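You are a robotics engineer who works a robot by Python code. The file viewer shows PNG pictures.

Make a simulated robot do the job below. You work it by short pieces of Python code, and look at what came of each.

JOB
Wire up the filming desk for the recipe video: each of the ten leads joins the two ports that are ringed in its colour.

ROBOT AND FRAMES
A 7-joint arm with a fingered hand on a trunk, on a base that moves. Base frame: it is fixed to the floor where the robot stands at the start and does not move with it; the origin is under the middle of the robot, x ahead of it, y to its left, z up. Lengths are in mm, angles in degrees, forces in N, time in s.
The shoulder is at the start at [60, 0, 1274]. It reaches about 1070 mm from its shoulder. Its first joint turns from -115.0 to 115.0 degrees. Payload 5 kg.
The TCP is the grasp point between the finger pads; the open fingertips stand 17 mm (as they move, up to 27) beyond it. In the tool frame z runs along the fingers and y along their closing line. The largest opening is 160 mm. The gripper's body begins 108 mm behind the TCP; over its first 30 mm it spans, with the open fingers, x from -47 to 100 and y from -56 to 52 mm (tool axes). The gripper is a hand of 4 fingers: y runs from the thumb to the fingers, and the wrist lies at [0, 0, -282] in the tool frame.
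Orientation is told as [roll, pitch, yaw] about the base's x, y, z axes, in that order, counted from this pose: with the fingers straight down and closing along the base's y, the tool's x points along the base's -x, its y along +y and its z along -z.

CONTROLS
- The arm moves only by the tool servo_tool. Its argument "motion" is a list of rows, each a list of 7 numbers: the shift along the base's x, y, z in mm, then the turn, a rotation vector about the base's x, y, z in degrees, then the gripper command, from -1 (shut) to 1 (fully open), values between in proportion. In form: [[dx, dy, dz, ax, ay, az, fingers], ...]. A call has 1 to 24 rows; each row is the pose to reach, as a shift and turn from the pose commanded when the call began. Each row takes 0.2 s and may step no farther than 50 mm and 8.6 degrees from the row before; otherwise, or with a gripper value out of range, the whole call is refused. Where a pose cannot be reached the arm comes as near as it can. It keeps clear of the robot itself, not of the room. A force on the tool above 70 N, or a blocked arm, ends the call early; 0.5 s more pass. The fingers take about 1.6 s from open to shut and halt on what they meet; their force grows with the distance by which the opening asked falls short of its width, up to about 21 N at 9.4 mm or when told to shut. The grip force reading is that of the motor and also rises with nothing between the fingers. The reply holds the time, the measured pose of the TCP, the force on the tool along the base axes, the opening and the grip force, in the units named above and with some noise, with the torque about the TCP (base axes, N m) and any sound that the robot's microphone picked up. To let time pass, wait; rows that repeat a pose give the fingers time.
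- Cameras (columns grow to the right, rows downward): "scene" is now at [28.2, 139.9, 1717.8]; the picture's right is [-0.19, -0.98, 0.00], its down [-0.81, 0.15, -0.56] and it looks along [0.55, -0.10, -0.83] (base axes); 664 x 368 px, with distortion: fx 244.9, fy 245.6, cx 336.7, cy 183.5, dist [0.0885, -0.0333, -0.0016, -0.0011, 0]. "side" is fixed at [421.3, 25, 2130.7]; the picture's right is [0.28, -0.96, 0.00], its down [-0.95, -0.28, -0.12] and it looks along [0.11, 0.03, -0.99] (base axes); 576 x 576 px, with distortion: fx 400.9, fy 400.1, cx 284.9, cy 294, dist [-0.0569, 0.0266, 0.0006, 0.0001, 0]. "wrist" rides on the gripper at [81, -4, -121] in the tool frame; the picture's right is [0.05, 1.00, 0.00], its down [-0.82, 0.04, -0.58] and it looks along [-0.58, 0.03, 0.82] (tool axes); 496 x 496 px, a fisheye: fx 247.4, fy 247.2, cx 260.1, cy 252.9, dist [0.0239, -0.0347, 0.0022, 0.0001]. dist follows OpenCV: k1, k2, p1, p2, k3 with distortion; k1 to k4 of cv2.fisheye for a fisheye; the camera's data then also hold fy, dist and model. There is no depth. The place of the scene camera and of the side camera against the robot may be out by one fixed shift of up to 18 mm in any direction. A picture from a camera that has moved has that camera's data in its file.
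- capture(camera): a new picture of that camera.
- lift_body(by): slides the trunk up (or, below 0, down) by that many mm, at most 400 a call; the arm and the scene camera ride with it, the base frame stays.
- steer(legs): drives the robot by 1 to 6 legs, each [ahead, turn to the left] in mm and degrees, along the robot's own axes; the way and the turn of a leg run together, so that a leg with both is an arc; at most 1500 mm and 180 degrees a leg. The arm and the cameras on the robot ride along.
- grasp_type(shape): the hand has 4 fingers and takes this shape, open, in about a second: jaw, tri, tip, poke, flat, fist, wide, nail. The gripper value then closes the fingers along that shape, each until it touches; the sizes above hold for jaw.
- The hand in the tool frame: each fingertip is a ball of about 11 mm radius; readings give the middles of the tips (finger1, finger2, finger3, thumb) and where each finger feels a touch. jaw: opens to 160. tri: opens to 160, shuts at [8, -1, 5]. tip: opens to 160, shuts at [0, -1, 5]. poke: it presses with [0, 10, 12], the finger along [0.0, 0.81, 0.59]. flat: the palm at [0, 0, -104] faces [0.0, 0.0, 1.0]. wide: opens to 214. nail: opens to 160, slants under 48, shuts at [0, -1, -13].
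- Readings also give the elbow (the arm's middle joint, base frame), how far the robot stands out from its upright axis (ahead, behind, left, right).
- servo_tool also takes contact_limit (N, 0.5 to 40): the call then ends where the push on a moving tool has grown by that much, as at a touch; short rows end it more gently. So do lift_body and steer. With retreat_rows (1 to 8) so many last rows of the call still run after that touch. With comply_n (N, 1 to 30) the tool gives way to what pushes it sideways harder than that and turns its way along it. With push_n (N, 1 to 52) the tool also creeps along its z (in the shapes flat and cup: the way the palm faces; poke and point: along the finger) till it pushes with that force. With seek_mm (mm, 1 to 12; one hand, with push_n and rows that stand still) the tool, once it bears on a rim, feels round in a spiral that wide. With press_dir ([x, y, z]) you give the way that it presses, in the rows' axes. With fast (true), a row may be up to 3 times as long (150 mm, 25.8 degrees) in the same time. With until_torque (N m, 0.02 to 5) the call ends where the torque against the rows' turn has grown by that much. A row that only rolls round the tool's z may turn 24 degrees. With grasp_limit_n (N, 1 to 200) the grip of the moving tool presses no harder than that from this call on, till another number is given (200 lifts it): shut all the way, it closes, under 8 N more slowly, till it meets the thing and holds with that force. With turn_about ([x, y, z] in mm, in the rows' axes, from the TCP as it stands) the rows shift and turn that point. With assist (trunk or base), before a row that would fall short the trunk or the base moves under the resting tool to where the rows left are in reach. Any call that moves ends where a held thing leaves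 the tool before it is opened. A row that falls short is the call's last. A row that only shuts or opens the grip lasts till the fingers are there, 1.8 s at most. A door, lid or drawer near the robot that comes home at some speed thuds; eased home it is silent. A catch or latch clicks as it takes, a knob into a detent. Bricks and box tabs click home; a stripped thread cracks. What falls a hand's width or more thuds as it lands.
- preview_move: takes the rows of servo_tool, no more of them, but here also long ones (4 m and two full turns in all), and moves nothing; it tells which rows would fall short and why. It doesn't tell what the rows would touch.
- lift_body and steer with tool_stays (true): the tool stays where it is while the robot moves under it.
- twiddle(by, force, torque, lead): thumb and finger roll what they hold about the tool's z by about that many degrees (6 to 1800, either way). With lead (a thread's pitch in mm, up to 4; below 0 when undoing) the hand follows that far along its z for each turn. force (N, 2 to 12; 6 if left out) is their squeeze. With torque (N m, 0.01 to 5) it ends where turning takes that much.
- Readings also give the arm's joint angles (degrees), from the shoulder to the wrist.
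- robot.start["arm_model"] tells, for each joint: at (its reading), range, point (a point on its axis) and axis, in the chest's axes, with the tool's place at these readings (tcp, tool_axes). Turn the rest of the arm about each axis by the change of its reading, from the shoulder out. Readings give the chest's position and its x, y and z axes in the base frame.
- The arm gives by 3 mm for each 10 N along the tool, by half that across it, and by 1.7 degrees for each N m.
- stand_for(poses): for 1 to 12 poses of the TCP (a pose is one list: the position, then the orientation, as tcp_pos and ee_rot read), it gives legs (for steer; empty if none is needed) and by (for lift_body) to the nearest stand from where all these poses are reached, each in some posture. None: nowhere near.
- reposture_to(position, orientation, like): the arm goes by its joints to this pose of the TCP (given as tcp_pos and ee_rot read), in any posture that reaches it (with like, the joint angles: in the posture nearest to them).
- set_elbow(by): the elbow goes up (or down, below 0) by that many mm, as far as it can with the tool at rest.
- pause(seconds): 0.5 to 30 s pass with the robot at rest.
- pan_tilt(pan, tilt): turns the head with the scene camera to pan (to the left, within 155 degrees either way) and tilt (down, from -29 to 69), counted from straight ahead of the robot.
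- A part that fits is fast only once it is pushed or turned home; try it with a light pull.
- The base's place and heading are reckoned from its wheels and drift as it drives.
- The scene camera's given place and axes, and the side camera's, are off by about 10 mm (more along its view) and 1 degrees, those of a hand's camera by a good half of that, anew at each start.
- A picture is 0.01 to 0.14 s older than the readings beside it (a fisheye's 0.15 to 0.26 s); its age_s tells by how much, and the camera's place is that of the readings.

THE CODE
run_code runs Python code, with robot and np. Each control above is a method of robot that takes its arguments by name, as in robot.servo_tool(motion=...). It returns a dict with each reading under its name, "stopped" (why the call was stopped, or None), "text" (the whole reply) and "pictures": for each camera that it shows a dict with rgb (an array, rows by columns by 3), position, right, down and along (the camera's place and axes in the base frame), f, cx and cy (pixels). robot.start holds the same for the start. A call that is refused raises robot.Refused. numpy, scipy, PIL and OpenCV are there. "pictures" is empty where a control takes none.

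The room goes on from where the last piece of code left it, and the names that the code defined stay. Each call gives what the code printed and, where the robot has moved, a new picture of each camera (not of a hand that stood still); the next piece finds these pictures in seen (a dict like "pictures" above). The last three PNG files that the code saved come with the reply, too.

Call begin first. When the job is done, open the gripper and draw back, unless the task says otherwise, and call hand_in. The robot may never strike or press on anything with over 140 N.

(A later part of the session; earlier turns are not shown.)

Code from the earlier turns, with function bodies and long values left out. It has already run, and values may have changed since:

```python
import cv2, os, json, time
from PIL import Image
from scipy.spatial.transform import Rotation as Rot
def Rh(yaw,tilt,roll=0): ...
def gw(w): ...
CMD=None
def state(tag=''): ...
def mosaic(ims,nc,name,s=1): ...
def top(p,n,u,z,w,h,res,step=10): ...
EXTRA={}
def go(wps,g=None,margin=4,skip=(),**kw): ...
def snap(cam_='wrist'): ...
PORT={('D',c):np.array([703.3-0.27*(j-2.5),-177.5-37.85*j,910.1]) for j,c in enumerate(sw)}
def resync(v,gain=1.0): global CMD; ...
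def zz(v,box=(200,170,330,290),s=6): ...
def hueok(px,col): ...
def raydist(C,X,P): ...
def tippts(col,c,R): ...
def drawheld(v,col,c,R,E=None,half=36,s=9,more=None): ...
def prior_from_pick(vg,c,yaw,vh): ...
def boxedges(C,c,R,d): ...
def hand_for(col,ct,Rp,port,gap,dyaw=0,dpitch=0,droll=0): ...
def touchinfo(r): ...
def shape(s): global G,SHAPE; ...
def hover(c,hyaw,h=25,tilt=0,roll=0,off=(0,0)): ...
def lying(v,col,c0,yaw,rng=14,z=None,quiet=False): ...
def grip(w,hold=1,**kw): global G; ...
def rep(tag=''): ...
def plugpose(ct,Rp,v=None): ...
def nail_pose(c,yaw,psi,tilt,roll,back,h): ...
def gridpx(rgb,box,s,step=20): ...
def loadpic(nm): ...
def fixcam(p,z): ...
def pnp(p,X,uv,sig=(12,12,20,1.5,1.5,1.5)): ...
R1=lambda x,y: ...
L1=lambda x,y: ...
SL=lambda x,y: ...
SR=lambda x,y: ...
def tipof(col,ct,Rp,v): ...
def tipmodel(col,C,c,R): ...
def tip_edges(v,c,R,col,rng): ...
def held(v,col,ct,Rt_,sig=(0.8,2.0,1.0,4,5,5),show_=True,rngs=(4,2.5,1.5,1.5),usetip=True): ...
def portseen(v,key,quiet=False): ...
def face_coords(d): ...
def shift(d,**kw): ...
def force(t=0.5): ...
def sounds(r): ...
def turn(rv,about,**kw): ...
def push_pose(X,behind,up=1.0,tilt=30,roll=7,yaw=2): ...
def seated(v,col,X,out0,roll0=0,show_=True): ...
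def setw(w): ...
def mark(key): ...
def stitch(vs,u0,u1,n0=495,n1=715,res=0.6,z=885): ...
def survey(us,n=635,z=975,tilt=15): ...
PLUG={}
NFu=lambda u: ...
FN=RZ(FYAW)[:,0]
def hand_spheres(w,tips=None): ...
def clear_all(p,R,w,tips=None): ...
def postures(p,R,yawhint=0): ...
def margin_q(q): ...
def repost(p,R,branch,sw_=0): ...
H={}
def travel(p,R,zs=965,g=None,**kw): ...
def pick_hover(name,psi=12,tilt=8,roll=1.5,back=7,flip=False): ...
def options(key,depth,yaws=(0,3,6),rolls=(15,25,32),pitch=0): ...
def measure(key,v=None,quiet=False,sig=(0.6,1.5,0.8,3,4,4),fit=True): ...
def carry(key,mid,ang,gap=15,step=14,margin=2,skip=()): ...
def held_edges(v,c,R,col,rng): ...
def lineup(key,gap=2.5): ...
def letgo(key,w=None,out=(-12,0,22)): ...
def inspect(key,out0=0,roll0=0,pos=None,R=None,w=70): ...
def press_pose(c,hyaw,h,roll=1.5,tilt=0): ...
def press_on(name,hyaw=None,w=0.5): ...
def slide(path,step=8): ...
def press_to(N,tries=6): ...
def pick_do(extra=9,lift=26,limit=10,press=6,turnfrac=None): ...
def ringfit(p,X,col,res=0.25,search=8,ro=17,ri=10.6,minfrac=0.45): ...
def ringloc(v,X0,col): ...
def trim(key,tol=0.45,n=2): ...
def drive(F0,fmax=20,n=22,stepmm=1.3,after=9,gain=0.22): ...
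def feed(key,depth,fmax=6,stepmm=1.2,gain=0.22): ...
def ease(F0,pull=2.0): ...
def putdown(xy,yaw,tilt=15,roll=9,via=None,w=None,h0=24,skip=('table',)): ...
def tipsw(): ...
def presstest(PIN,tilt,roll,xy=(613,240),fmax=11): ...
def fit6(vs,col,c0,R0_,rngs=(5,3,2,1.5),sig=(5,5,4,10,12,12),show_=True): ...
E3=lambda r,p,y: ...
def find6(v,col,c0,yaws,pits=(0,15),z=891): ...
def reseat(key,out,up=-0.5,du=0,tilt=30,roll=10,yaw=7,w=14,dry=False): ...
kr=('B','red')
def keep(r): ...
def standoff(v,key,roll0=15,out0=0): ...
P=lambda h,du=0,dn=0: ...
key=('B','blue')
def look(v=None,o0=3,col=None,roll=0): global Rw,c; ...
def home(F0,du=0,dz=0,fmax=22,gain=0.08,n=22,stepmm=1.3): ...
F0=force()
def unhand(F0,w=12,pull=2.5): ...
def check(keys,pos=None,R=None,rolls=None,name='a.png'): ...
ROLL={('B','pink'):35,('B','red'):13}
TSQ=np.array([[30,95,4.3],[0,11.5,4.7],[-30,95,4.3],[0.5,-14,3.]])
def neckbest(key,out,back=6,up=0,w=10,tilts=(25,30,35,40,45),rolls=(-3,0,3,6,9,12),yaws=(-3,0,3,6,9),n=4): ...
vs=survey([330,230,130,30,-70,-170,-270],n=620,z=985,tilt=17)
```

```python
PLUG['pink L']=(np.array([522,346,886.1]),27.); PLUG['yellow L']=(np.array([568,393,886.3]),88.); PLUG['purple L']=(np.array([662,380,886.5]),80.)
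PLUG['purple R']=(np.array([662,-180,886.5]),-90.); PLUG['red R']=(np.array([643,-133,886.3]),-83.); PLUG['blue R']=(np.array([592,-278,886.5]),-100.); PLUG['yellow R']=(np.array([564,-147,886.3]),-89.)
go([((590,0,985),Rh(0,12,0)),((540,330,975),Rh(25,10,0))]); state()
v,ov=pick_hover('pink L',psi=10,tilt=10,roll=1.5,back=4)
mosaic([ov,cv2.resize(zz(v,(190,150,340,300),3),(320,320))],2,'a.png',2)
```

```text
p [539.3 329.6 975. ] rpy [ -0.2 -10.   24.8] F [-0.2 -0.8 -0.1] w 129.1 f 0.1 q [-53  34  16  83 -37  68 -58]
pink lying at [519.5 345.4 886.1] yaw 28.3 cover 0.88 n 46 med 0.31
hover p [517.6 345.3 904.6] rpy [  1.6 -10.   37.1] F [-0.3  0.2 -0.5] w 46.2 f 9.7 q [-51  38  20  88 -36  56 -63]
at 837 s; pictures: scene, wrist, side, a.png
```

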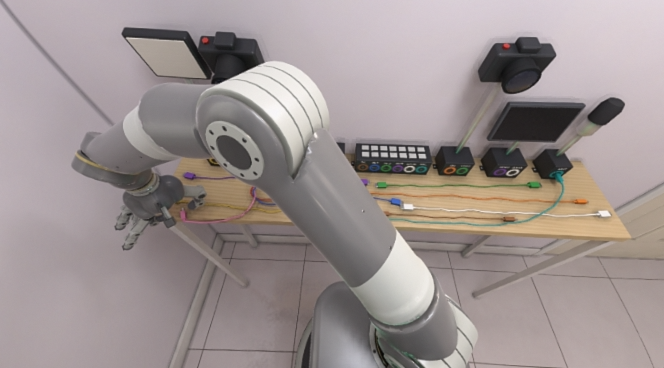

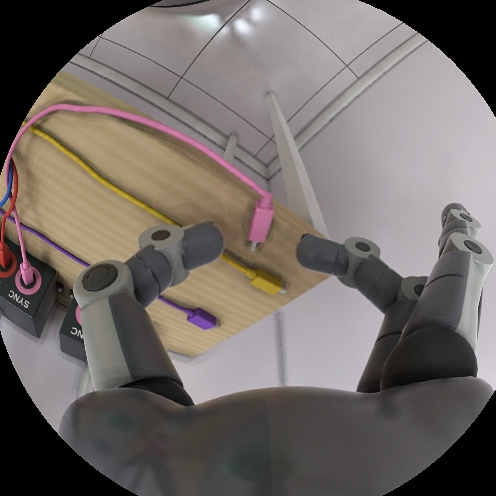

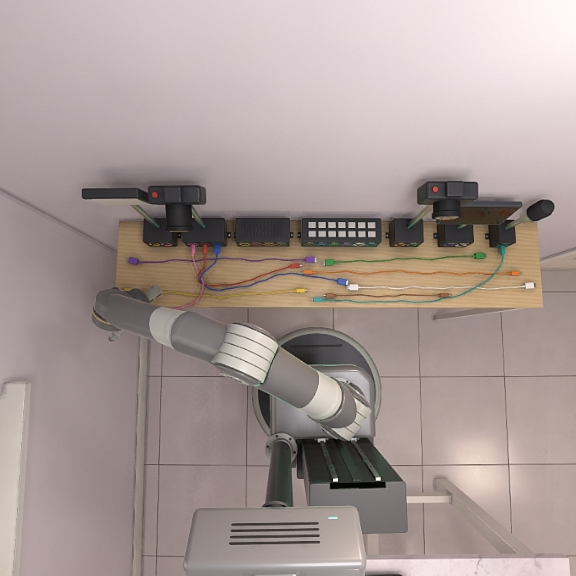

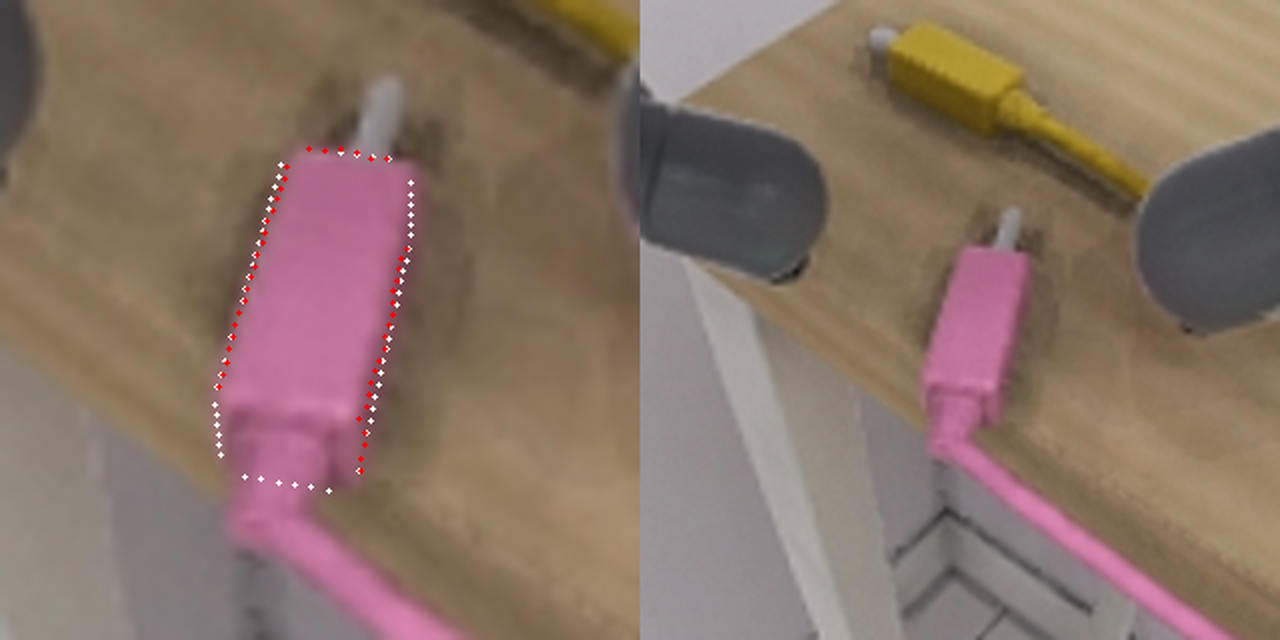

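```python
H['back']=3; H['psi']=6; H['tilt']=6
ims=pick_do(extra=9,lift=24,limit=9,press=5); mosaic(ims,len(ims),'a.png',0.8)
```

```text
th at [5.3, -16.2, -2.4] rel [ 4.7  7.  11.5] world [521.7 329.5 880.5]
down: pinch height 11.0 off [-3.1  0.3  5.4]
lifted p [518.8 346.4 899.4] rpy [ 1.3 -5.8 33.9] F [ 0.1 -0.1 -0.1] w 6.7 f 9.1 q [-51  40  20  84 -35  62 -64]
   tips [[30.9, 95.3, 4.1], [0.1, 13.4, -12.4], [-29.7, 105.5, 0.9], [-0.8, -17.1, -13.4]]
   f2 at [1.5, 4.1, -12.1] rel [ 1.4 -9.3  0.3] world [514.4 348.1 911.4]
   th at [-1.2, -6.7, -12.5] rel [-0.4 10.4  0.9] world [522.7 340.6 911.8]
pink held: d [-0.3  0.2  0.7 -2.6 -0.6 -1.8] n 54 19 med 0.26 rpy [-2.9 -0.5 29.6] pinch [-2.7 -0.2  5.1]
skew 4.5
at 848 s; pictures: scene, wrist, side, a.png
```

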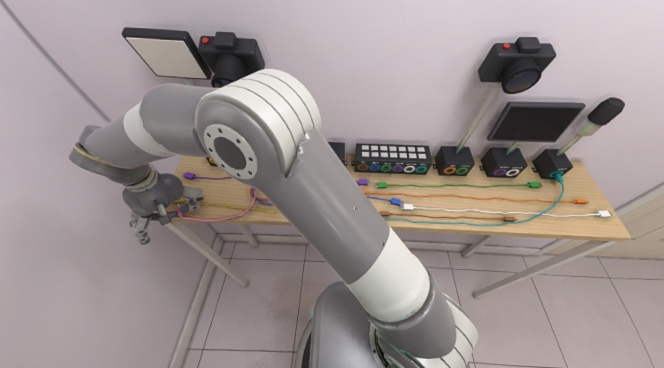

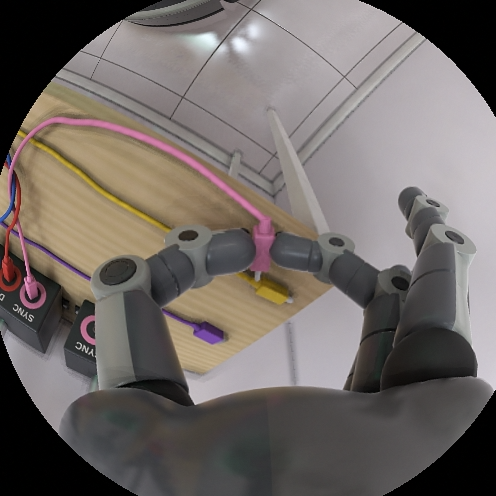

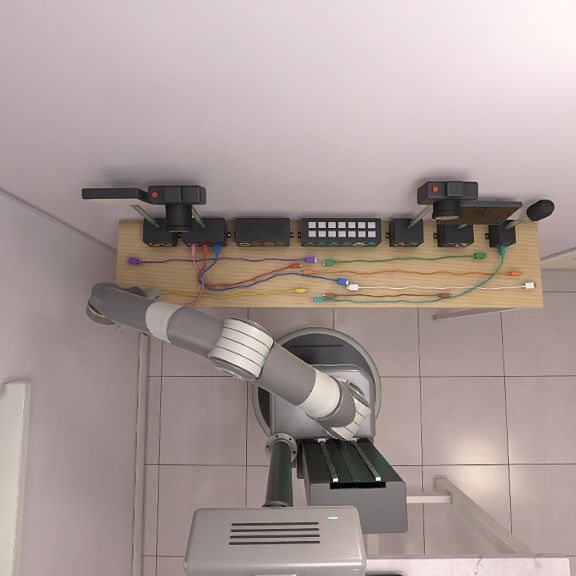

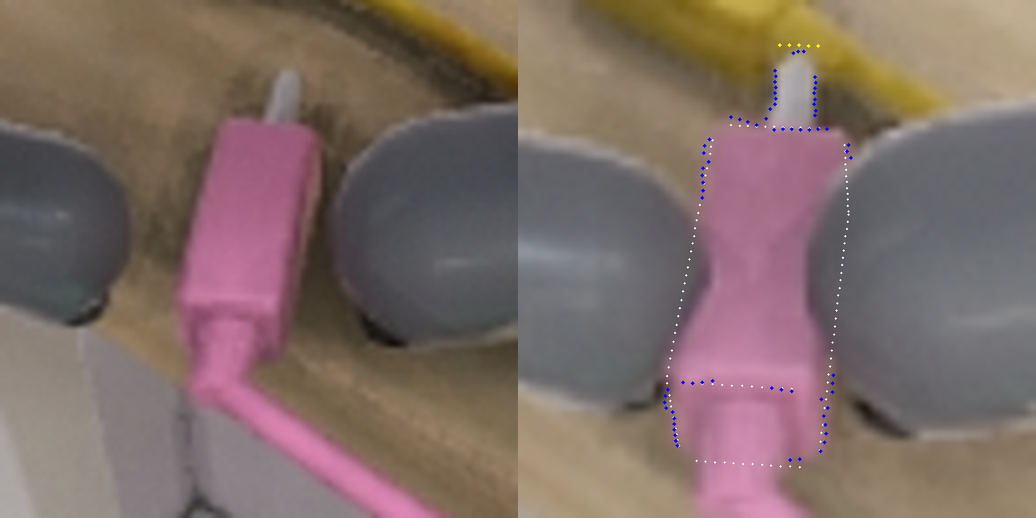

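```python
v=putdown((545,296),66,tilt=6,roll=9,via=[(CMD[0]+[14,-6,8],Rh(45,6,8))],h0=20,w=20)
c,yaw,ov=lying(v,'pink',(547,300),62); PLUG['pink L']=(c,yaw)
go([((560,345,950),Rh(85,8,2))],g=gw(100)); v=snap(); Image.fromarray(top(v,570,300,884,300,200,0.3,20)).save('a.png')
```

```text
f2 at [0.8, 5.5, -11.6] rel [ 0.7 -7.9  0.8] world [538.2 298.  895.7]
   th at [-1.4, -7.2, -12.8] rel [-0.6  9.9  0.6] world [550.8 294.9 895.1]
pinch height 15.6
down p [542.3 297.4 905.9] rpy [ 8.9 -6.2 66.2] F [ 0.4  0.5 -0. ] w 20.0 f 0.1 q [ -31   40   34   90  -31   60 -106]
pink lying at [541.7 301.8 886.1] yaw 54.1 cover 0.78 n 45 med 0.69
at 859 s; pictures: scene, wrist, side, a.png
```

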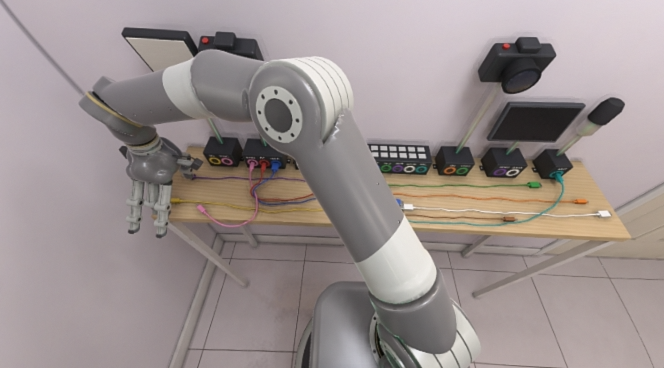

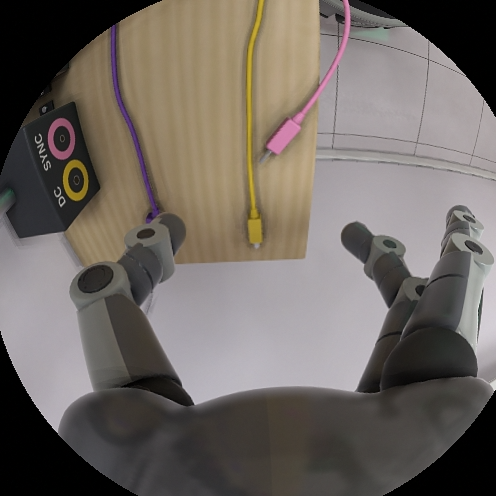

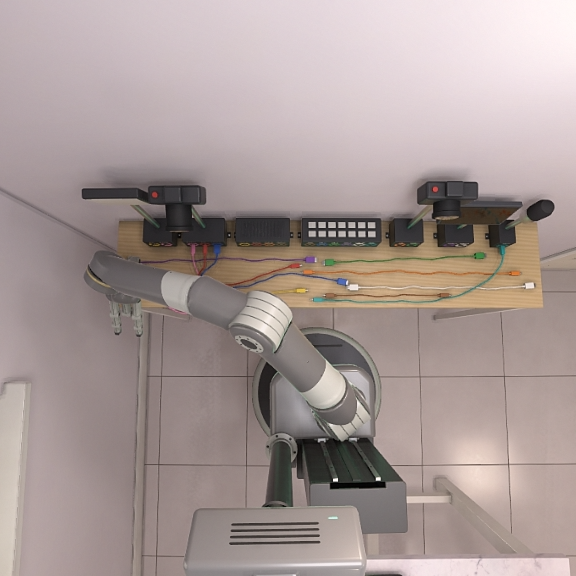

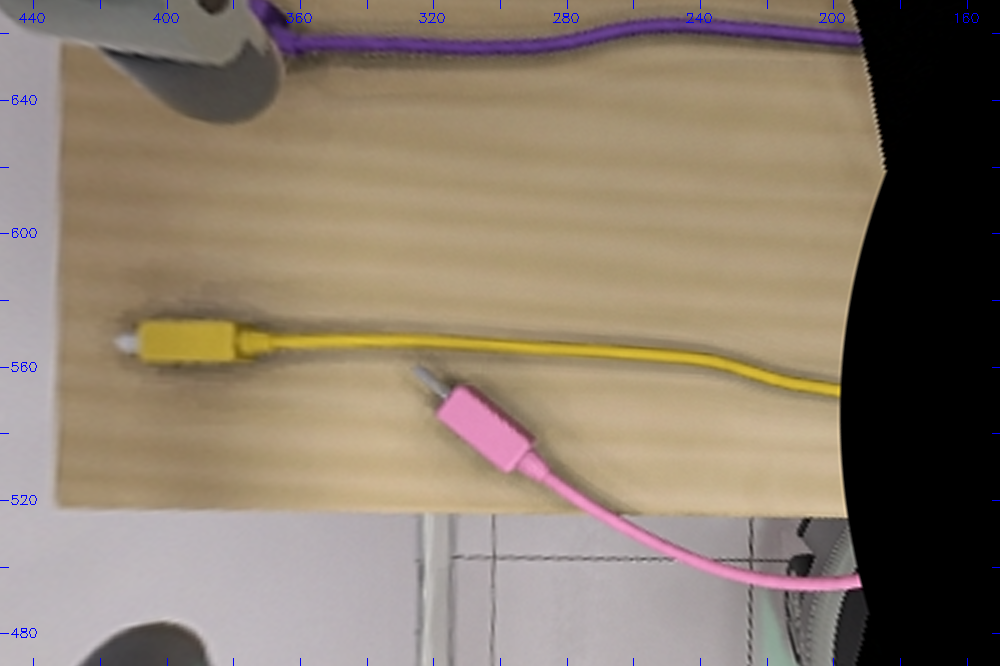

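```python
PLUG['pink L']=(np.array([541,304,886.1]),47.); PLUG['yellow L']=(np.array([567.5,394,886.3]),90.)
v,ov=pick_hover('yellow L',psi=8,tilt=8,roll=1.5,back=7)
ims=pick_do(extra=9,lift=26,limit=9,press=5); mosaic([cv2.resize(ov,(648,648))]+ims,3,'a.png',0.8)
key=('A','yellow'); options(key,9,yaws=(0,3),rolls=(8,12,16),pitch=-3)
```

```text
yellow lying at [568.  387.  886.4] yaw 91.2 cover 0.8 n 47 med 0.44
hover p [567.2 389.3 905. ] rpy [ 1.5 -8.2 97.9] F [-0.1  0.1  0.3] w 42.4 f 0.0 q [ -40   53   35   67  -45   73 -135]
   th at [7.3, -14.7, -1.9] rel [ 7.4  8.8 12.2] world [583.6 375.5 880. ]
down: pinch height 11.6 off [-7.8 -0.5  5.8]
lifted p [566.2 382.  902.3] rpy [ 1.7 -8.1 99.4] F [ 0.1 -0.3 -0. ] w 7.1 f 9.2 q [ -39   52   36   68  -44   73 -137]
   tips [[30.2, 94.3, 3.8], [-0.3, 13.5, -11.9], [-29.9, 105.5, 0.4], [-0.6, -18.3, -14.7]]
   f2 at [1.0, 5.5, -11.3] rel [ 1.3 -8.   0.6] world [561.5 378.6 913.5]
   th at [-1.0, -6.5, -13.1] rel [-0.4 11.8  1.6] world [573.1 382.3 915.2]
yellow held: d [ 0.3 -0.2 -0.8  5.  -1.5 -1. ] n 49 1 med 0.31 rpy [ 5.1 -1.5 94.9] pinch [-7.3  0.2  6.6]
skew 4.8
roll 8 yaw 0 [  5. -10.   4.] {('th', 'A'): 6.5, ('f1', 'table'): 9.6}
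roll 8 yaw 3 [  5. -10.   7.] {('th', 'A'): 4.4, ('f1', 'table'): 9.6}
roll 12 yaw 0 [  9. -10.   3.] {('th', 'A'): 6.4}
roll 12 yaw 3 [  9. -10.   6.] {('th', 'A'): 4.2}
roll 16 yaw 0 [ 13. -10.   3.] {('wrist', 'lens1'): 3.7, ('th', 'A'): 6.2}
roll 16 yaw 3 [ 13. -10.   6.] {('wrist', 'lens1'): -1.1, ('th', 'A'): 4.0}
at 873 s; pictures: scene, wrist, side, a.png
```

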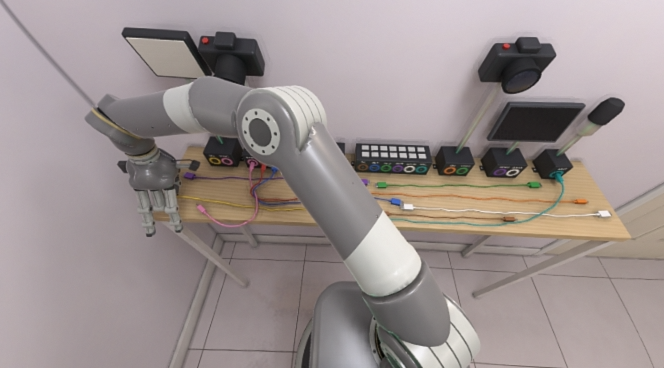

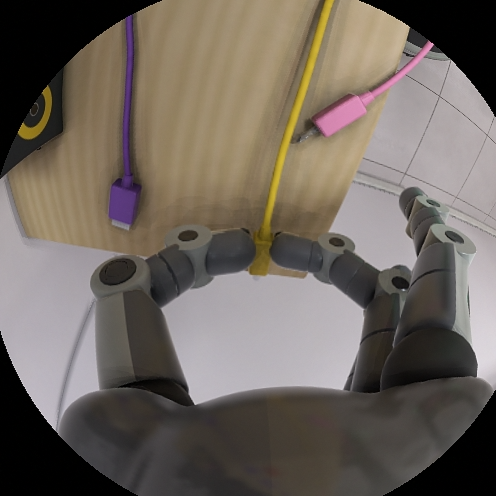

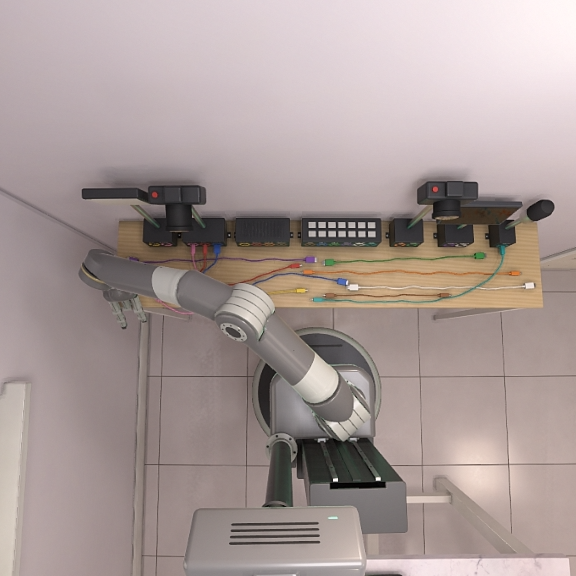

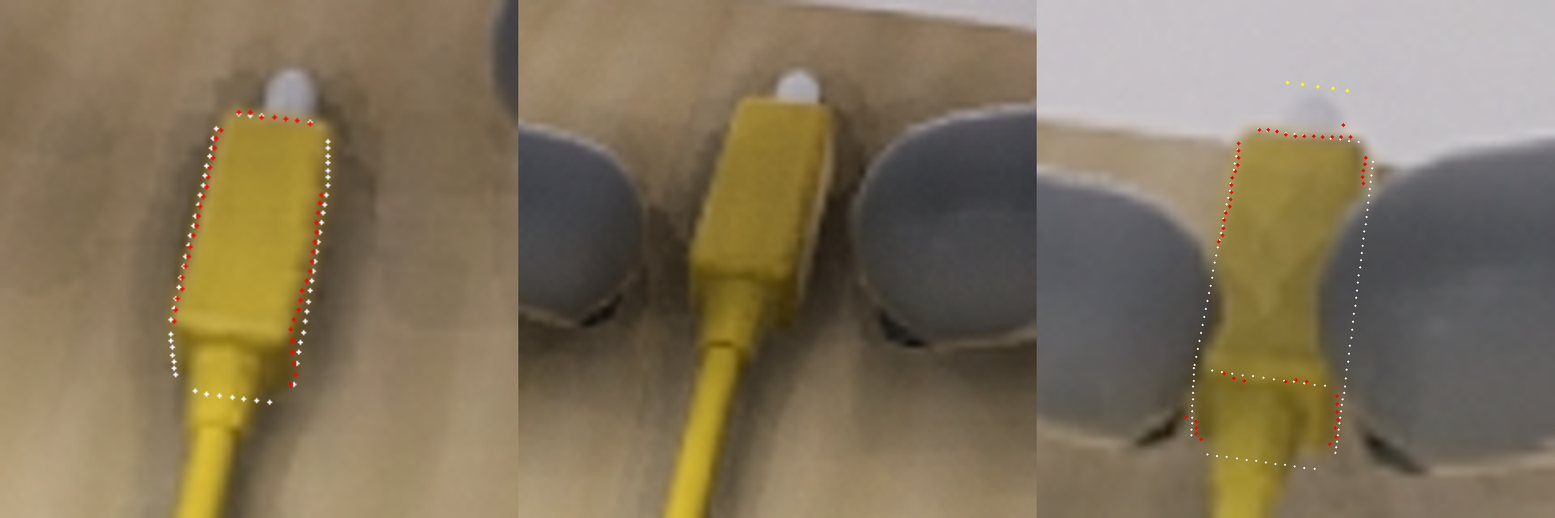

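```python
ang=dict(droll=13,dyaw=0,dpitch=-3)
mid=[(np.array([590,365,925.]),Rh(75,8,4)),(np.array([630,320,925.]),Rh(25,10,9))]
im=carry(key,mid,ang,gap=14,margin=1)
v,X,e,im2=measure(key,sig=(1.5,1.5,1,5,6,6))
mosaic([im,im2],2,'a.png')
```

```text
pre p [665.6 308.  902.1] rpy [  9.2 -10.    3.4] F [ 0.4 -0.  -0.6] w 7.1 f 9.1 q [-42  41  14  82 -29  52 -46]
yellow held: d [ 0.   0.6  0.  -0.6 -0.2  0.2] n 53 2 med 0.32 rpy [12.  -3.2 -0.5] pinch [-7.4 -0.4  6.5]
ring [707.8 306.2 910. ] Xr [707.9 306.2 910. ] n 66
tip-port [-13.4  -0.    0.1]
yellow held: d [ 0.4  0.1  0.1  0.   1.2 -0.2] n 55 0 med 0.28 rpy [12.1 -2.  -0.5] pinch [-7.8 -0.5  6.4]
ring [707.8 306.2 910. ] Xr [707.7 306.2 910.1] n 66
tip-port [-13.   -0.1  -0.4]
at 879 s; pictures: scene, wrist, side, a.png
```

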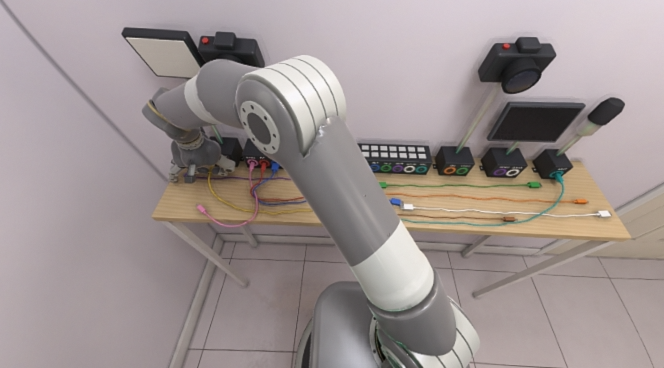

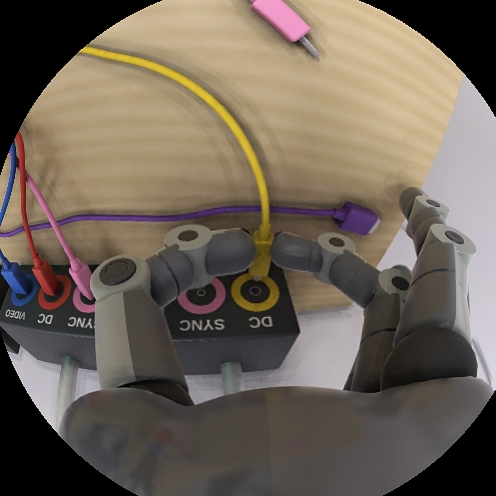

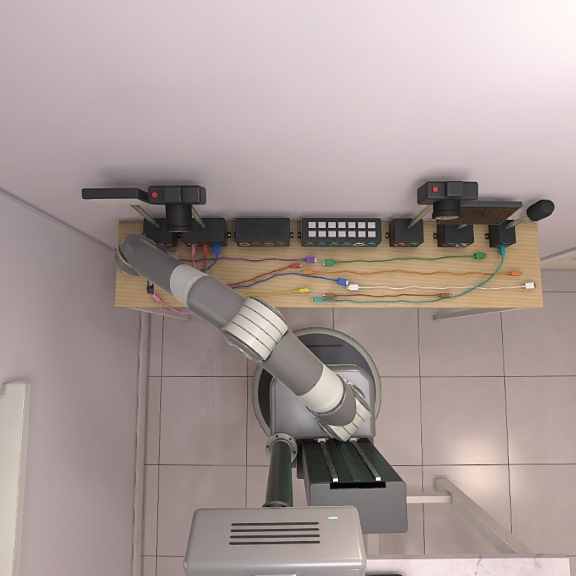

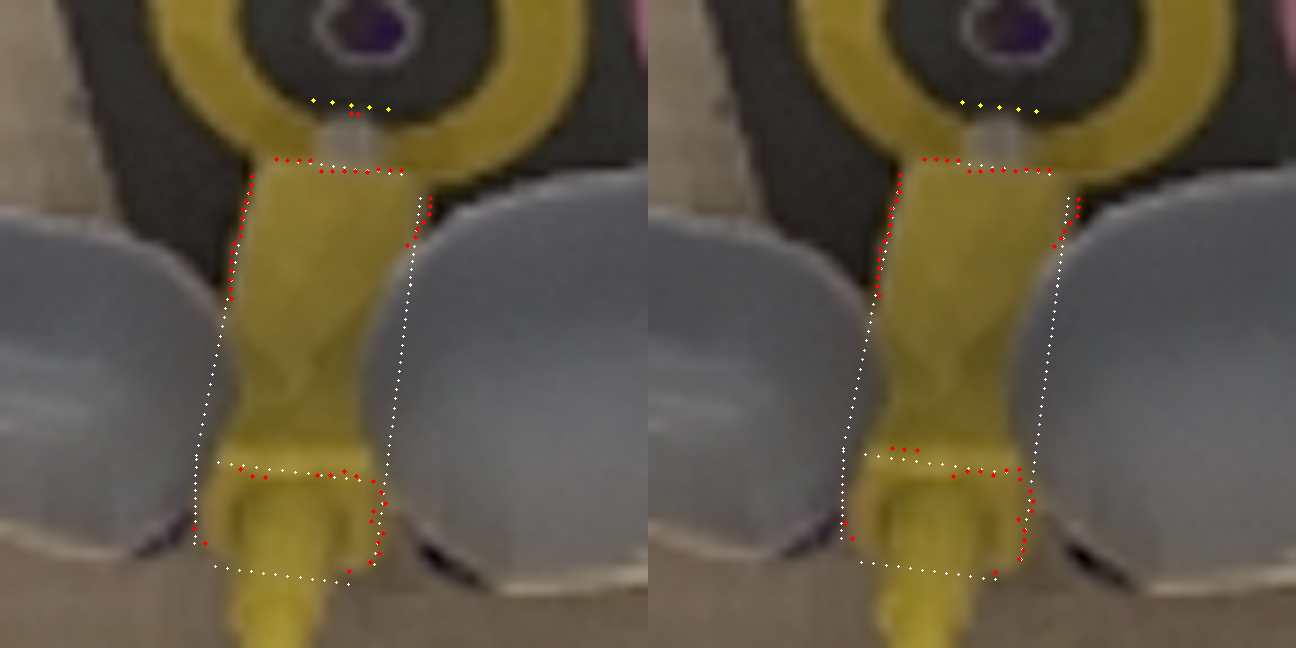

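```python
ims=lineup(key); im=feed(key,5.5); 
print('depth est',H['e'].round(1))
mosaic([ims[1],im],2,'a.png')
```

```text
yellow held: d [-0.1  0.1 -0.1 -0.5 -0.7 -0.1] n 53 0 med 0.26 rpy [11.6 -2.7 -0.8] pinch [-7.7 -0.6  6.6]
ring [707.8 306.2 909.9] Xr [707.7 306.2 910. ] n 66
tip-port [-13.1  -0.2  -0.2]
yellow held: d [ 0.6 -0.1  0.7  0.3  2.8  0.7] n 55 0 med 0.2 rpy [13.6 -0.4  0.8] pinch [-8.2 -0.5  5.8]
ring [707.8 306.5 910.1] Xr [707.3 306.3 910.5] n 51
tip-port [-2.6  0.1 -1.2]
yellow held: d [ 0.   0.   0.1 -0.8  0.3 -0.4] n 55 0 med 0.18 rpy [12.7  0.   0.7] pinch [-8.2 -0.5  5.7]
ring [707.8 307.5 909.8] Xr [707.  307.3 910.4] n 48
tip-port [-2.7 -0.   0.2]
-1.6:(-0.2,-0.2,-0.0) -0.6:(-0.6,-0.1,-0.3) 0.1:(-1.8,-0.4,-0.4) 1.1:(-2.1,-0.5,-0.2) 1.7:(-3.6,-0.3,0.3) 2.4:(-4.8,-0.8,0.1) 3.2:(-5.5,-0.8,0.9) 4.1:(-6.3,-1.4,0.4)
yellow held: d [-0.2 -0.2 -0.2 -1.9  2.6  1.4] n 51 0 med 0.25 rpy [10.7  2.2  2.6] pinch [-8.  -0.3  5.9]
ring [707.8 307.7 909.5] Xr [707.3 307.6 910. ] n 36
tip-port [ 3.6  0.5 -0.2]
depth est [ 3.6  0.5 -0.2]
at 891 s; pictures: scene, wrist, side, a.png
```

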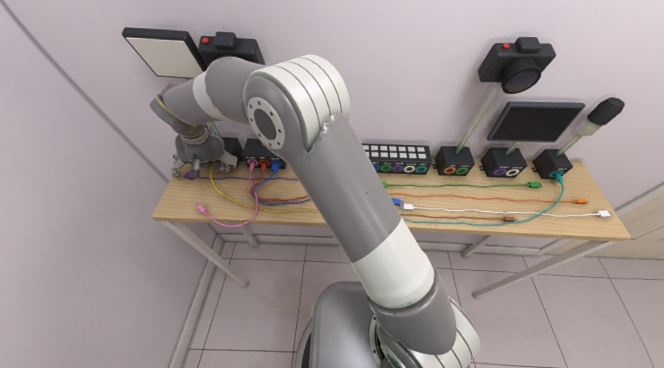

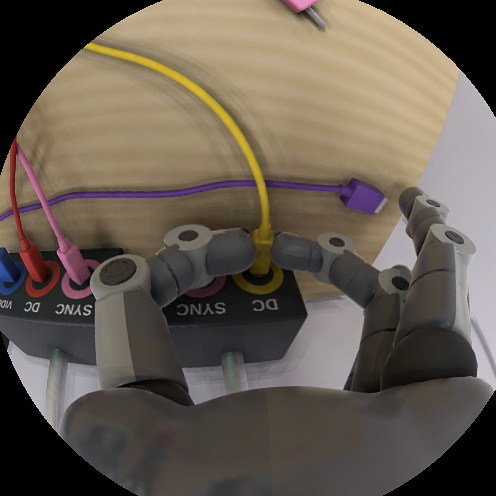

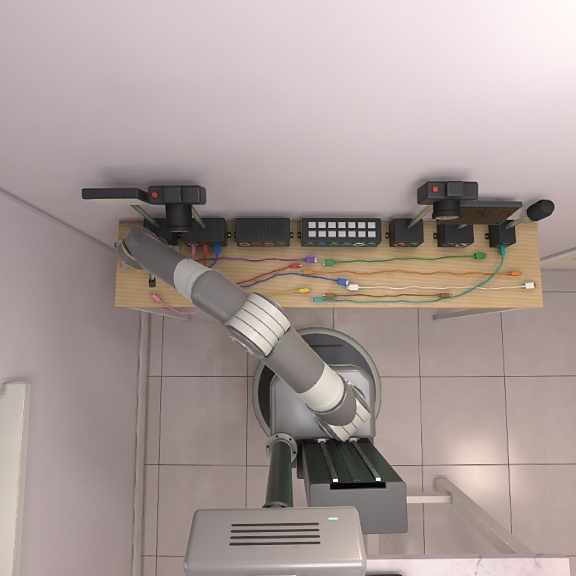

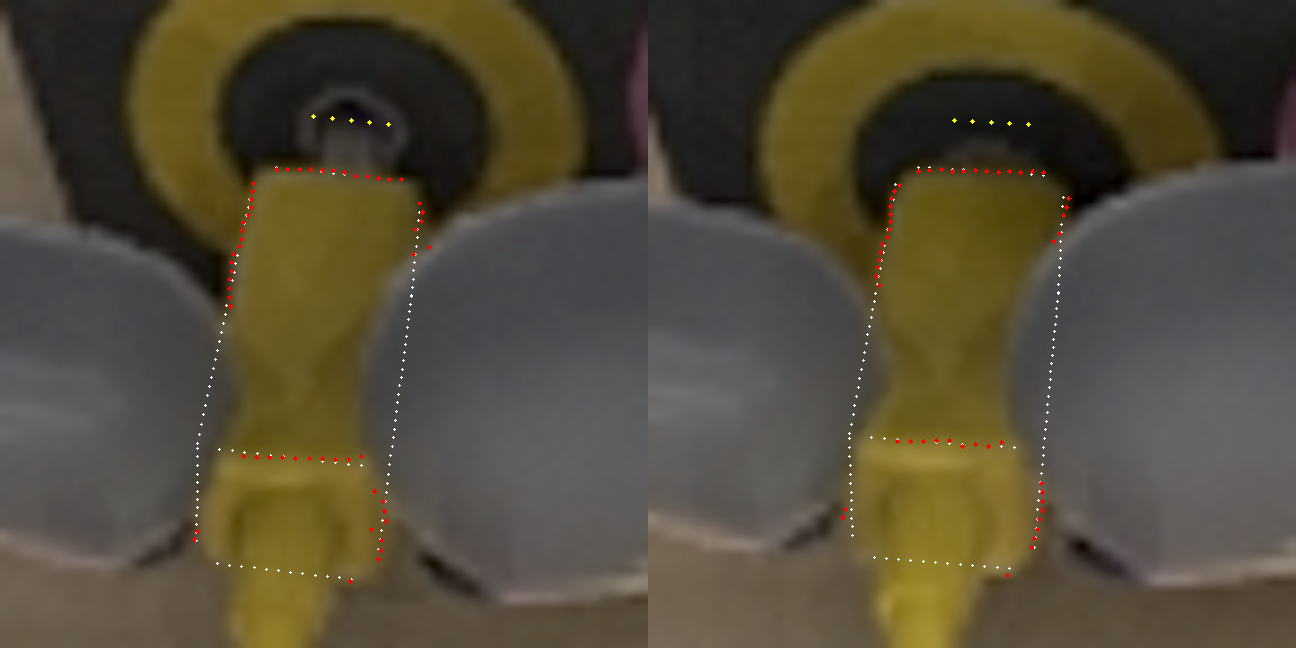

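```python
grip(0,hold=1,grasp_limit_n=200); ok=home(H['F0'],gain=0.15,fmax=20); print(ok); rep(); v=snap(); mosaic([zz(v,(205,205,315,305),6)],1,'b.png')
if ok:
    ease(H['F0']); letgo(key); mark(key); ROLL[key]=10; v=check([key],pos=[650,300,960],R=Rh(0,20,3))
```

```text
>> heard: snap
heard: snap
0.6:(-7.6,-1.3,1.0) 0.9:(-9.0,-2.1,0.9) 3.1:(-10.0,-2.8,0.6) 4.8:(-9.2,-0.8,1.0) 7.5:(-9.0,-0.6,0.0)* 7.8:(-11.4,-1.8,0.7) 7.1:(-14.7,-1.5,0.9)
True
 p [689.3 308.5 903.3] rpy [ 10.9 -10.6   3.1] F [-14.6  -1.    0.9] w 6.9 f 20.4 q [-40  43  15  80 -28  52 -48]
   tips [[30.3, 94.7, 3.6], [0.0, 12.2, -11.8], [-29.7, 101.3, 1.5], [0.3, -17.6, -14.4]]
   f2 at [1.4, 5.3, -11.3] rel [ 1.4 -6.9  0.5] world [685.5 311.3 914.9]
   th at [-1.4, -7.6, -11.3] rel [-1.7 10.   3.1] world [689.4 298.9 913.1]
pull 0.0:-3.8 0.4:-1.2 0.1:1.2 -0.1:4.1
off p [671.5 308.  932.4] rpy [ 10.9 -10.7   3. ] F [-0.1  0.3  0.4] w 18.4 f 0.1 q [-40  39  16  81 -29  54 -48]
('A', 'yellow') ring [707.8 306.7 909.7] [706.2 306.5 911. ] 57  yellow stands off 0.7 roll,pitch,yaw [11.  -1.4  2.5] dy,dz [-0.1  0. ] n 109
at 913 s; pictures: scene, wrist, side, b.png, a.png
```

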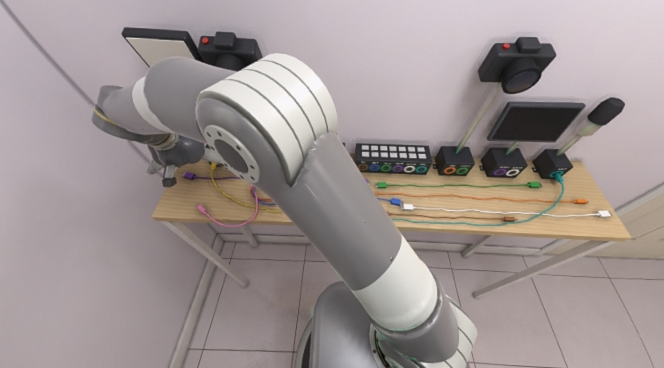

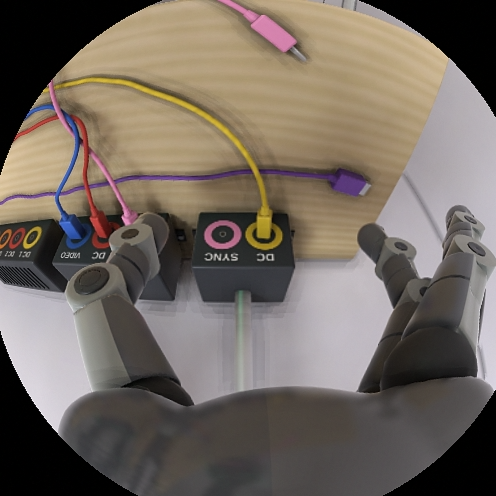

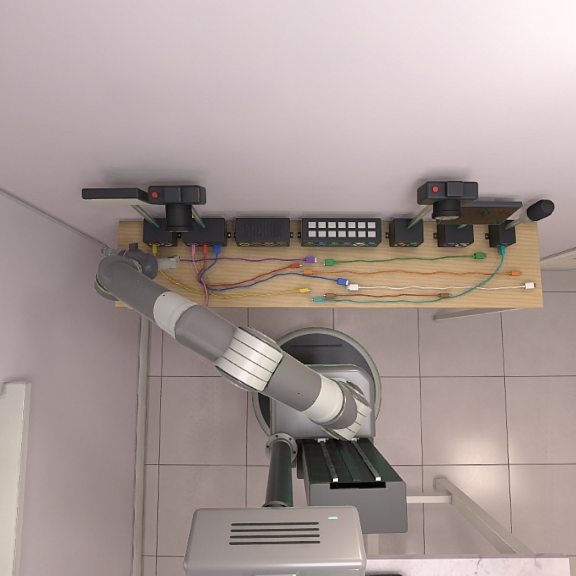

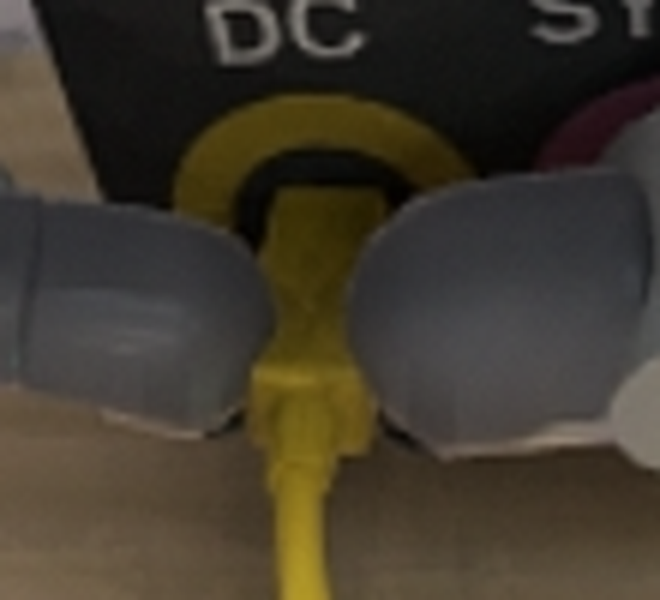

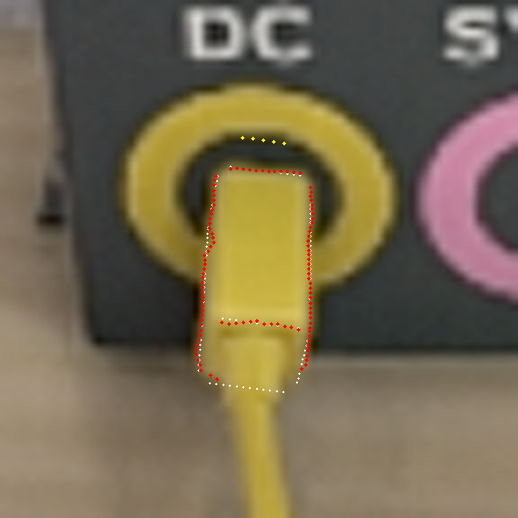

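```python
v,ov=pick_hover('pink L',psi=8,tilt=12,roll=1.5,back=8)
ims=pick_do(extra=9,lift=26,limit=9,press=6); mosaic([cv2.resize(ov,(648,648))]+ims,3,'a.png',0.8)
key=('A','pink'); options(key,13.5,yaws=(-3,0,3),rolls=(10,14,18),pitch=-4)
```

```text
pink lying at [542.5 303.4 886.1] yaw 50.3 cover 0.87 n 46 med 0.2
hover p [535.5 300.  902.1] rpy [  1.7 -12.1  55.1] F [-0.1 -0.1 -0.2] w 42.6 f 0.0 q [-40  33  25  98 -33  47 -82]
   th at [7.8, -14.0, -2.4] rel [ 7.7  8.8 11. ] world [547.1 286.5 879.7]
down: pinch height 11.3 off [-6.7 -1.2  5.7]
lifted p [539.1 301.7 901.3] rpy [  1.6 -12.1  58.4] F [-0.1  0.1 -0.2] w 7.1 f 8.8 q [-39  34  26  98 -33  47 -86]
   tips [[30.6, 96.0, 3.7], [-0.2, 12.8, -12.8], [-30.3, 94.6, 5.1], [-0.6, -16.7, -14.1]]
   f2 at [1.1, 5.5, -11.5] rel [ 1.3 -7.3  1.3] world [532.8 301.4 912.5]
   th at [-1.6, -6.8, -11.2] rel [-1.   9.9  2.9] world [544.7 297.3 912.4]
pink held: d [-1.9  0.6  0.2 -3.2  3.1 -0.7] n 39 12 med 0.27 rpy [-3.1  3.  54.3] pinch [-6.1 -0.6  5.6]
skew 4.6
roll 10 yaw -3 [ 15. -20.  -3.] {('f2', 'pAyellow'): -0.8, ('th', 'pBpink'): 0.2, ('f2', 'rAyellow'): 3.4, ('f3', 'A'): 4.8, ('th', 'rBpink'): 6.1}
roll 10 yaw 0 [ 15. -20.   0.] {('th', 'pBpink'): -0.7, ('f2', 'pAyellow'): 0.0, ('f2', 'rAyellow'): 3.7, ('f3', 'A'): 4.9, ('th', 'rBpink'): 5.2}
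roll 10 yaw 3 [ 15. -20.   3.] {('th', 'pBpink'): -1.0, ('wrist', 'lens1'): 0.2, ('f2', 'pAyellow'): 0.8, ('f2', 'rAyellow'): 4.4, ('th', 'rBpink'): 5.2}
roll 14 yaw -3 [ 19. -20.  -4.] {('th', 'pBpink'): -5.1, ('th', 'rBpink'): 0.9, ('f2', 'pAyellow'): 1.1, ('f2', 'rAyellow'): 5.5, ('f3', 'A'): 5.8}
roll 14 yaw 0 [ 19. -20.  -1.] {('th', 'pBpink'): -6.0, ('th', 'rBpink'): -0.0, ('f2', 'pAyellow'): 2.3, ('wrist', 'lens1'): 4.4, ('f3', 'A'): 5.3}
roll 14 yaw 3 [ 19. -20.   2.] {('th', 'pBpink'): -6.1, ('wrist', 'lens1'): -0.4, ('th', 'rBpink'): 0.3, ('f2', 'pAyellow'): 3.2, ('th', 'A'): 5.6}
roll 18 yaw -3 [ 23. -20.  -5.] {('th', 'pBpink'): -10.2, ('th', 'rBpink'): -4.0, ('f2', 'pAyellow'): 3.0, ('f3', 'A'): 6.6, ('f2', 'rAyellow'): 7.3}
roll 18 yaw 0 [ 23. -20.  -2.] {('th', 'pBpink'): -11.3, ('th', 'rBpink'): -5.0, ('f2', 'pAyellow'): 4.4, ('wrist', 'lens1'): 6.0, ('f3', 'A'): 6.3}
roll 18 yaw 3 [ 23. -20.   1.] {('th', 'pBpink'): -11.3, ('th', 'rBpink'): -4.2, ('wrist', 'lens1'): 0.6, ('th', 'A'): 5.5, ('th', 'B'): 5.5}
at 928 s; pictures: scene, wrist, side, a.png
```

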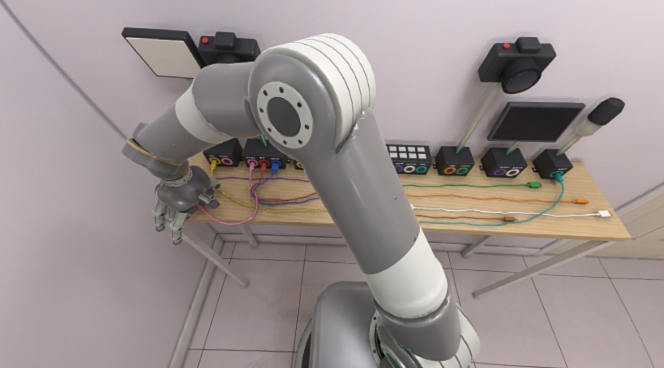

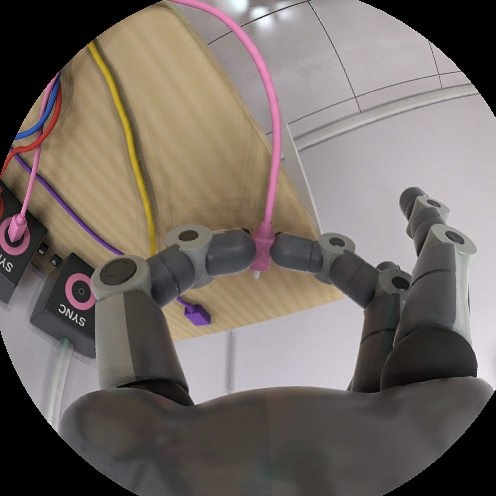

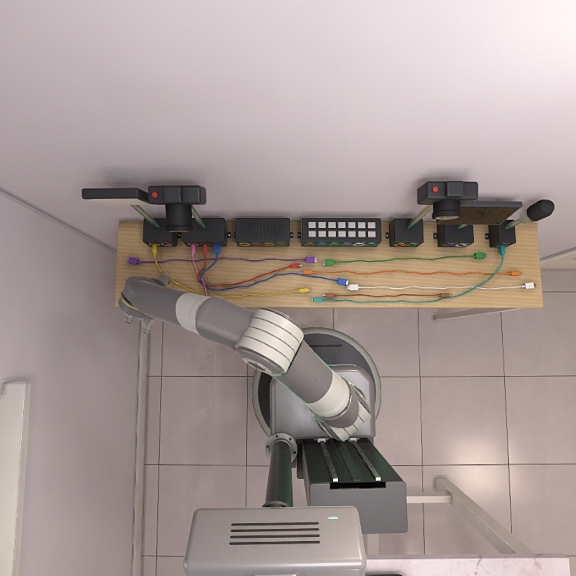

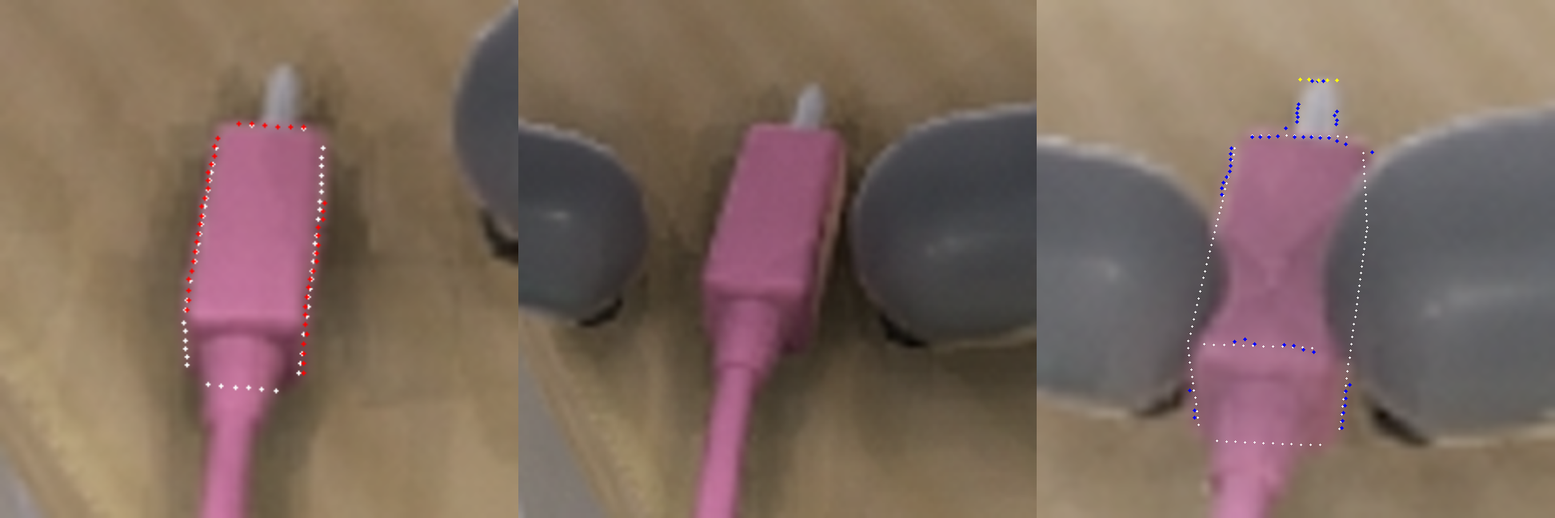

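```python
options(key,6.5,yaws=(-3,0,3),rolls=(8,10,12),pitch=-3)
```

```text
roll 8 yaw -3 [ 13. -19.  -2.] {('f2', 'pAyellow'): -1.2, ('f2', 'rAyellow'): 2.3, ('th', 'pBpink'): 5.4, ('f3', 'A'): 6.1, ('th', 'rBpink'): 9.5}
roll 8 yaw 0 [ 13. -19.   1.] {('f2', 'pAyellow'): 0.4, ('f2', 'rAyellow'): 2.9, ('th', 'pBpink'): 3.5, ('f3', 'A'): 7.6, ('th', 'rBpink'): 8.5}
roll 8 yaw 3 [ 13. -19.   4.] {('f2', 'pAyellow'): 1.7, ('th', 'pBpink'): 2.3, ('f2', 'rAyellow'): 3.7, ('wrist', 'lens1'): 4.7, ('th', 'rBpink'): 7.8}
roll 10 yaw -3 [ 15. -19.  -3.] {('f2', 'pAyellow'): -0.2, ('th', 'pBpink'): 3.0, ('f2', 'rAyellow'): 3.3, ('f3', 'A'): 6.5, ('th', 'rBpink'): 6.8}
roll 10 yaw 0 [ 15. -19.   0.] {('th', 'pBpink'): 0.9, ('f2', 'pAyellow'): 1.4, ('f2', 'rAyellow'): 4.1, ('th', 'rBpink'): 5.8, ('wrist', 'lens1'): 7.4}
roll 10 yaw 3 [ 15. -19.   3.] {('th', 'pBpink'): -0.2, ('wrist', 'lens1'): 2.5, ('f2', 'pAyellow'): 2.7, ('f2', 'rAyellow'): 4.9, ('th', 'rBpink'): 5.2}
roll 12 yaw -3 [ 17. -19.  -3.] {('f2', 'pAyellow'): 0.7, ('th', 'pBpink'): 0.7, ('th', 'rBpink'): 4.2, ('f2', 'rAyellow'): 4.3, ('f3', 'A'): 6.7}
roll 12 yaw 0 [ 17. -19.  -0.] {('th', 'pBpink'): -1.6, ('f2', 'pAyellow'): 2.3, ('th', 'rBpink'): 3.2, ('f2', 'rAyellow'): 5.2, ('wrist', 'lens1'): 6.3}
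roll 12 yaw 3 [ 17. -19.   3.] {('th', 'pBpink'): -2.8, ('wrist', 'lens1'): 1.7, ('th', 'rBpink'): 2.5, ('f2', 'pAyellow'): 3.8, ('f2', 'rAyellow'): 6.1}
at 928 s; pictures: none, as the robot has not moved
```

```python
ang=dict(droll=8,dyaw=2.5,dpitch=-3)
mid=[(np.array([570,290,935.]),Rh(40,15,6)),(np.array([625,270,932.]),Rh(8,19,12))]
im=carry(key,mid,ang,gap=14,margin=1)
ims=lineup(key); rep()
mosaic([im,ims[1]],2,'a.png')
```

```text
pre p [665.4 271.4 899.1] rpy [ 12.7 -18.8   3.4] F [-0.1  0.   0.5] w 7.0 f 9.0 q [-45  33   8  98 -29  33 -36]
pink held: d [-0.6  0.3 -0.8 -0.5 -3.3 -1. ] n 45 6 med 0.22 rpy [ 7.5 -6.4  0.8] pinch [-5.4 -0.8  6.4]
ring [707.5 268.9 908.9] Xr [707.2 268.8 909.1] n 62
tip-port [-13.7   0.2  -0.1]
pink held: d [-0.2  0.2 -0.2 -0.8 -1.5 -0.7] n 45 2 med 0.19 rpy [ 6.9 -7.8 -0.1] pinch [-5.2 -1.   6.6]
ring [707.5 268.8 909. ] Xr [707.1 268.7 909.2] n 63
tip-port [-13.8  -0.1   0.5]
pink held: d [-0.1  0.  -0.  -0.1 -0.5 -0.3] n 43 0 med 0.29 rpy [ 8.1 -3.1  1.7] pinch [-5.1 -1.   6.7]
ring [707.5 268.9 910. ] Xr [708.2 269.1 909.5] n 53
tip-port [-2.8  0.4  0.3]
pink held: d [-0.1  0.1  0.  -0.4 -0.4 -0.3] n 45 0 med 0.31 rpy [ 7.5 -3.5  1.3] pinch [-5.  -1.1  6.7]
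ring [707.5 269.4 909.9] Xr [707.5 269.4 909.9] n 56
tip-port [-3.7 -1.1  0.1]
 p [673.5 271.  901.2] rpy [ 14.3 -13.8   5.2] F [-0.3  0.2  0. ] w 7.0 f 8.9 q [-36  35  16  94 -24  38 -47]
   tips [[30.6, 96.0, 3.7], [-0.2, 12.8, -12.8], [-30.3, 94.6, 5.1], [-0.6, -16.7, -14.1]]
   f2 at [0.4, 5.7, -11.5] rel [ 0.6 -7.1  1.3] world [669.9 273.3 913.3]
   th at [0.5, -6.8, -12.4] rel [1.1 9.9 1.7] world [671.5 261.1 911.1]
at 935 s; pictures: scene, wrist, side, a.png
```

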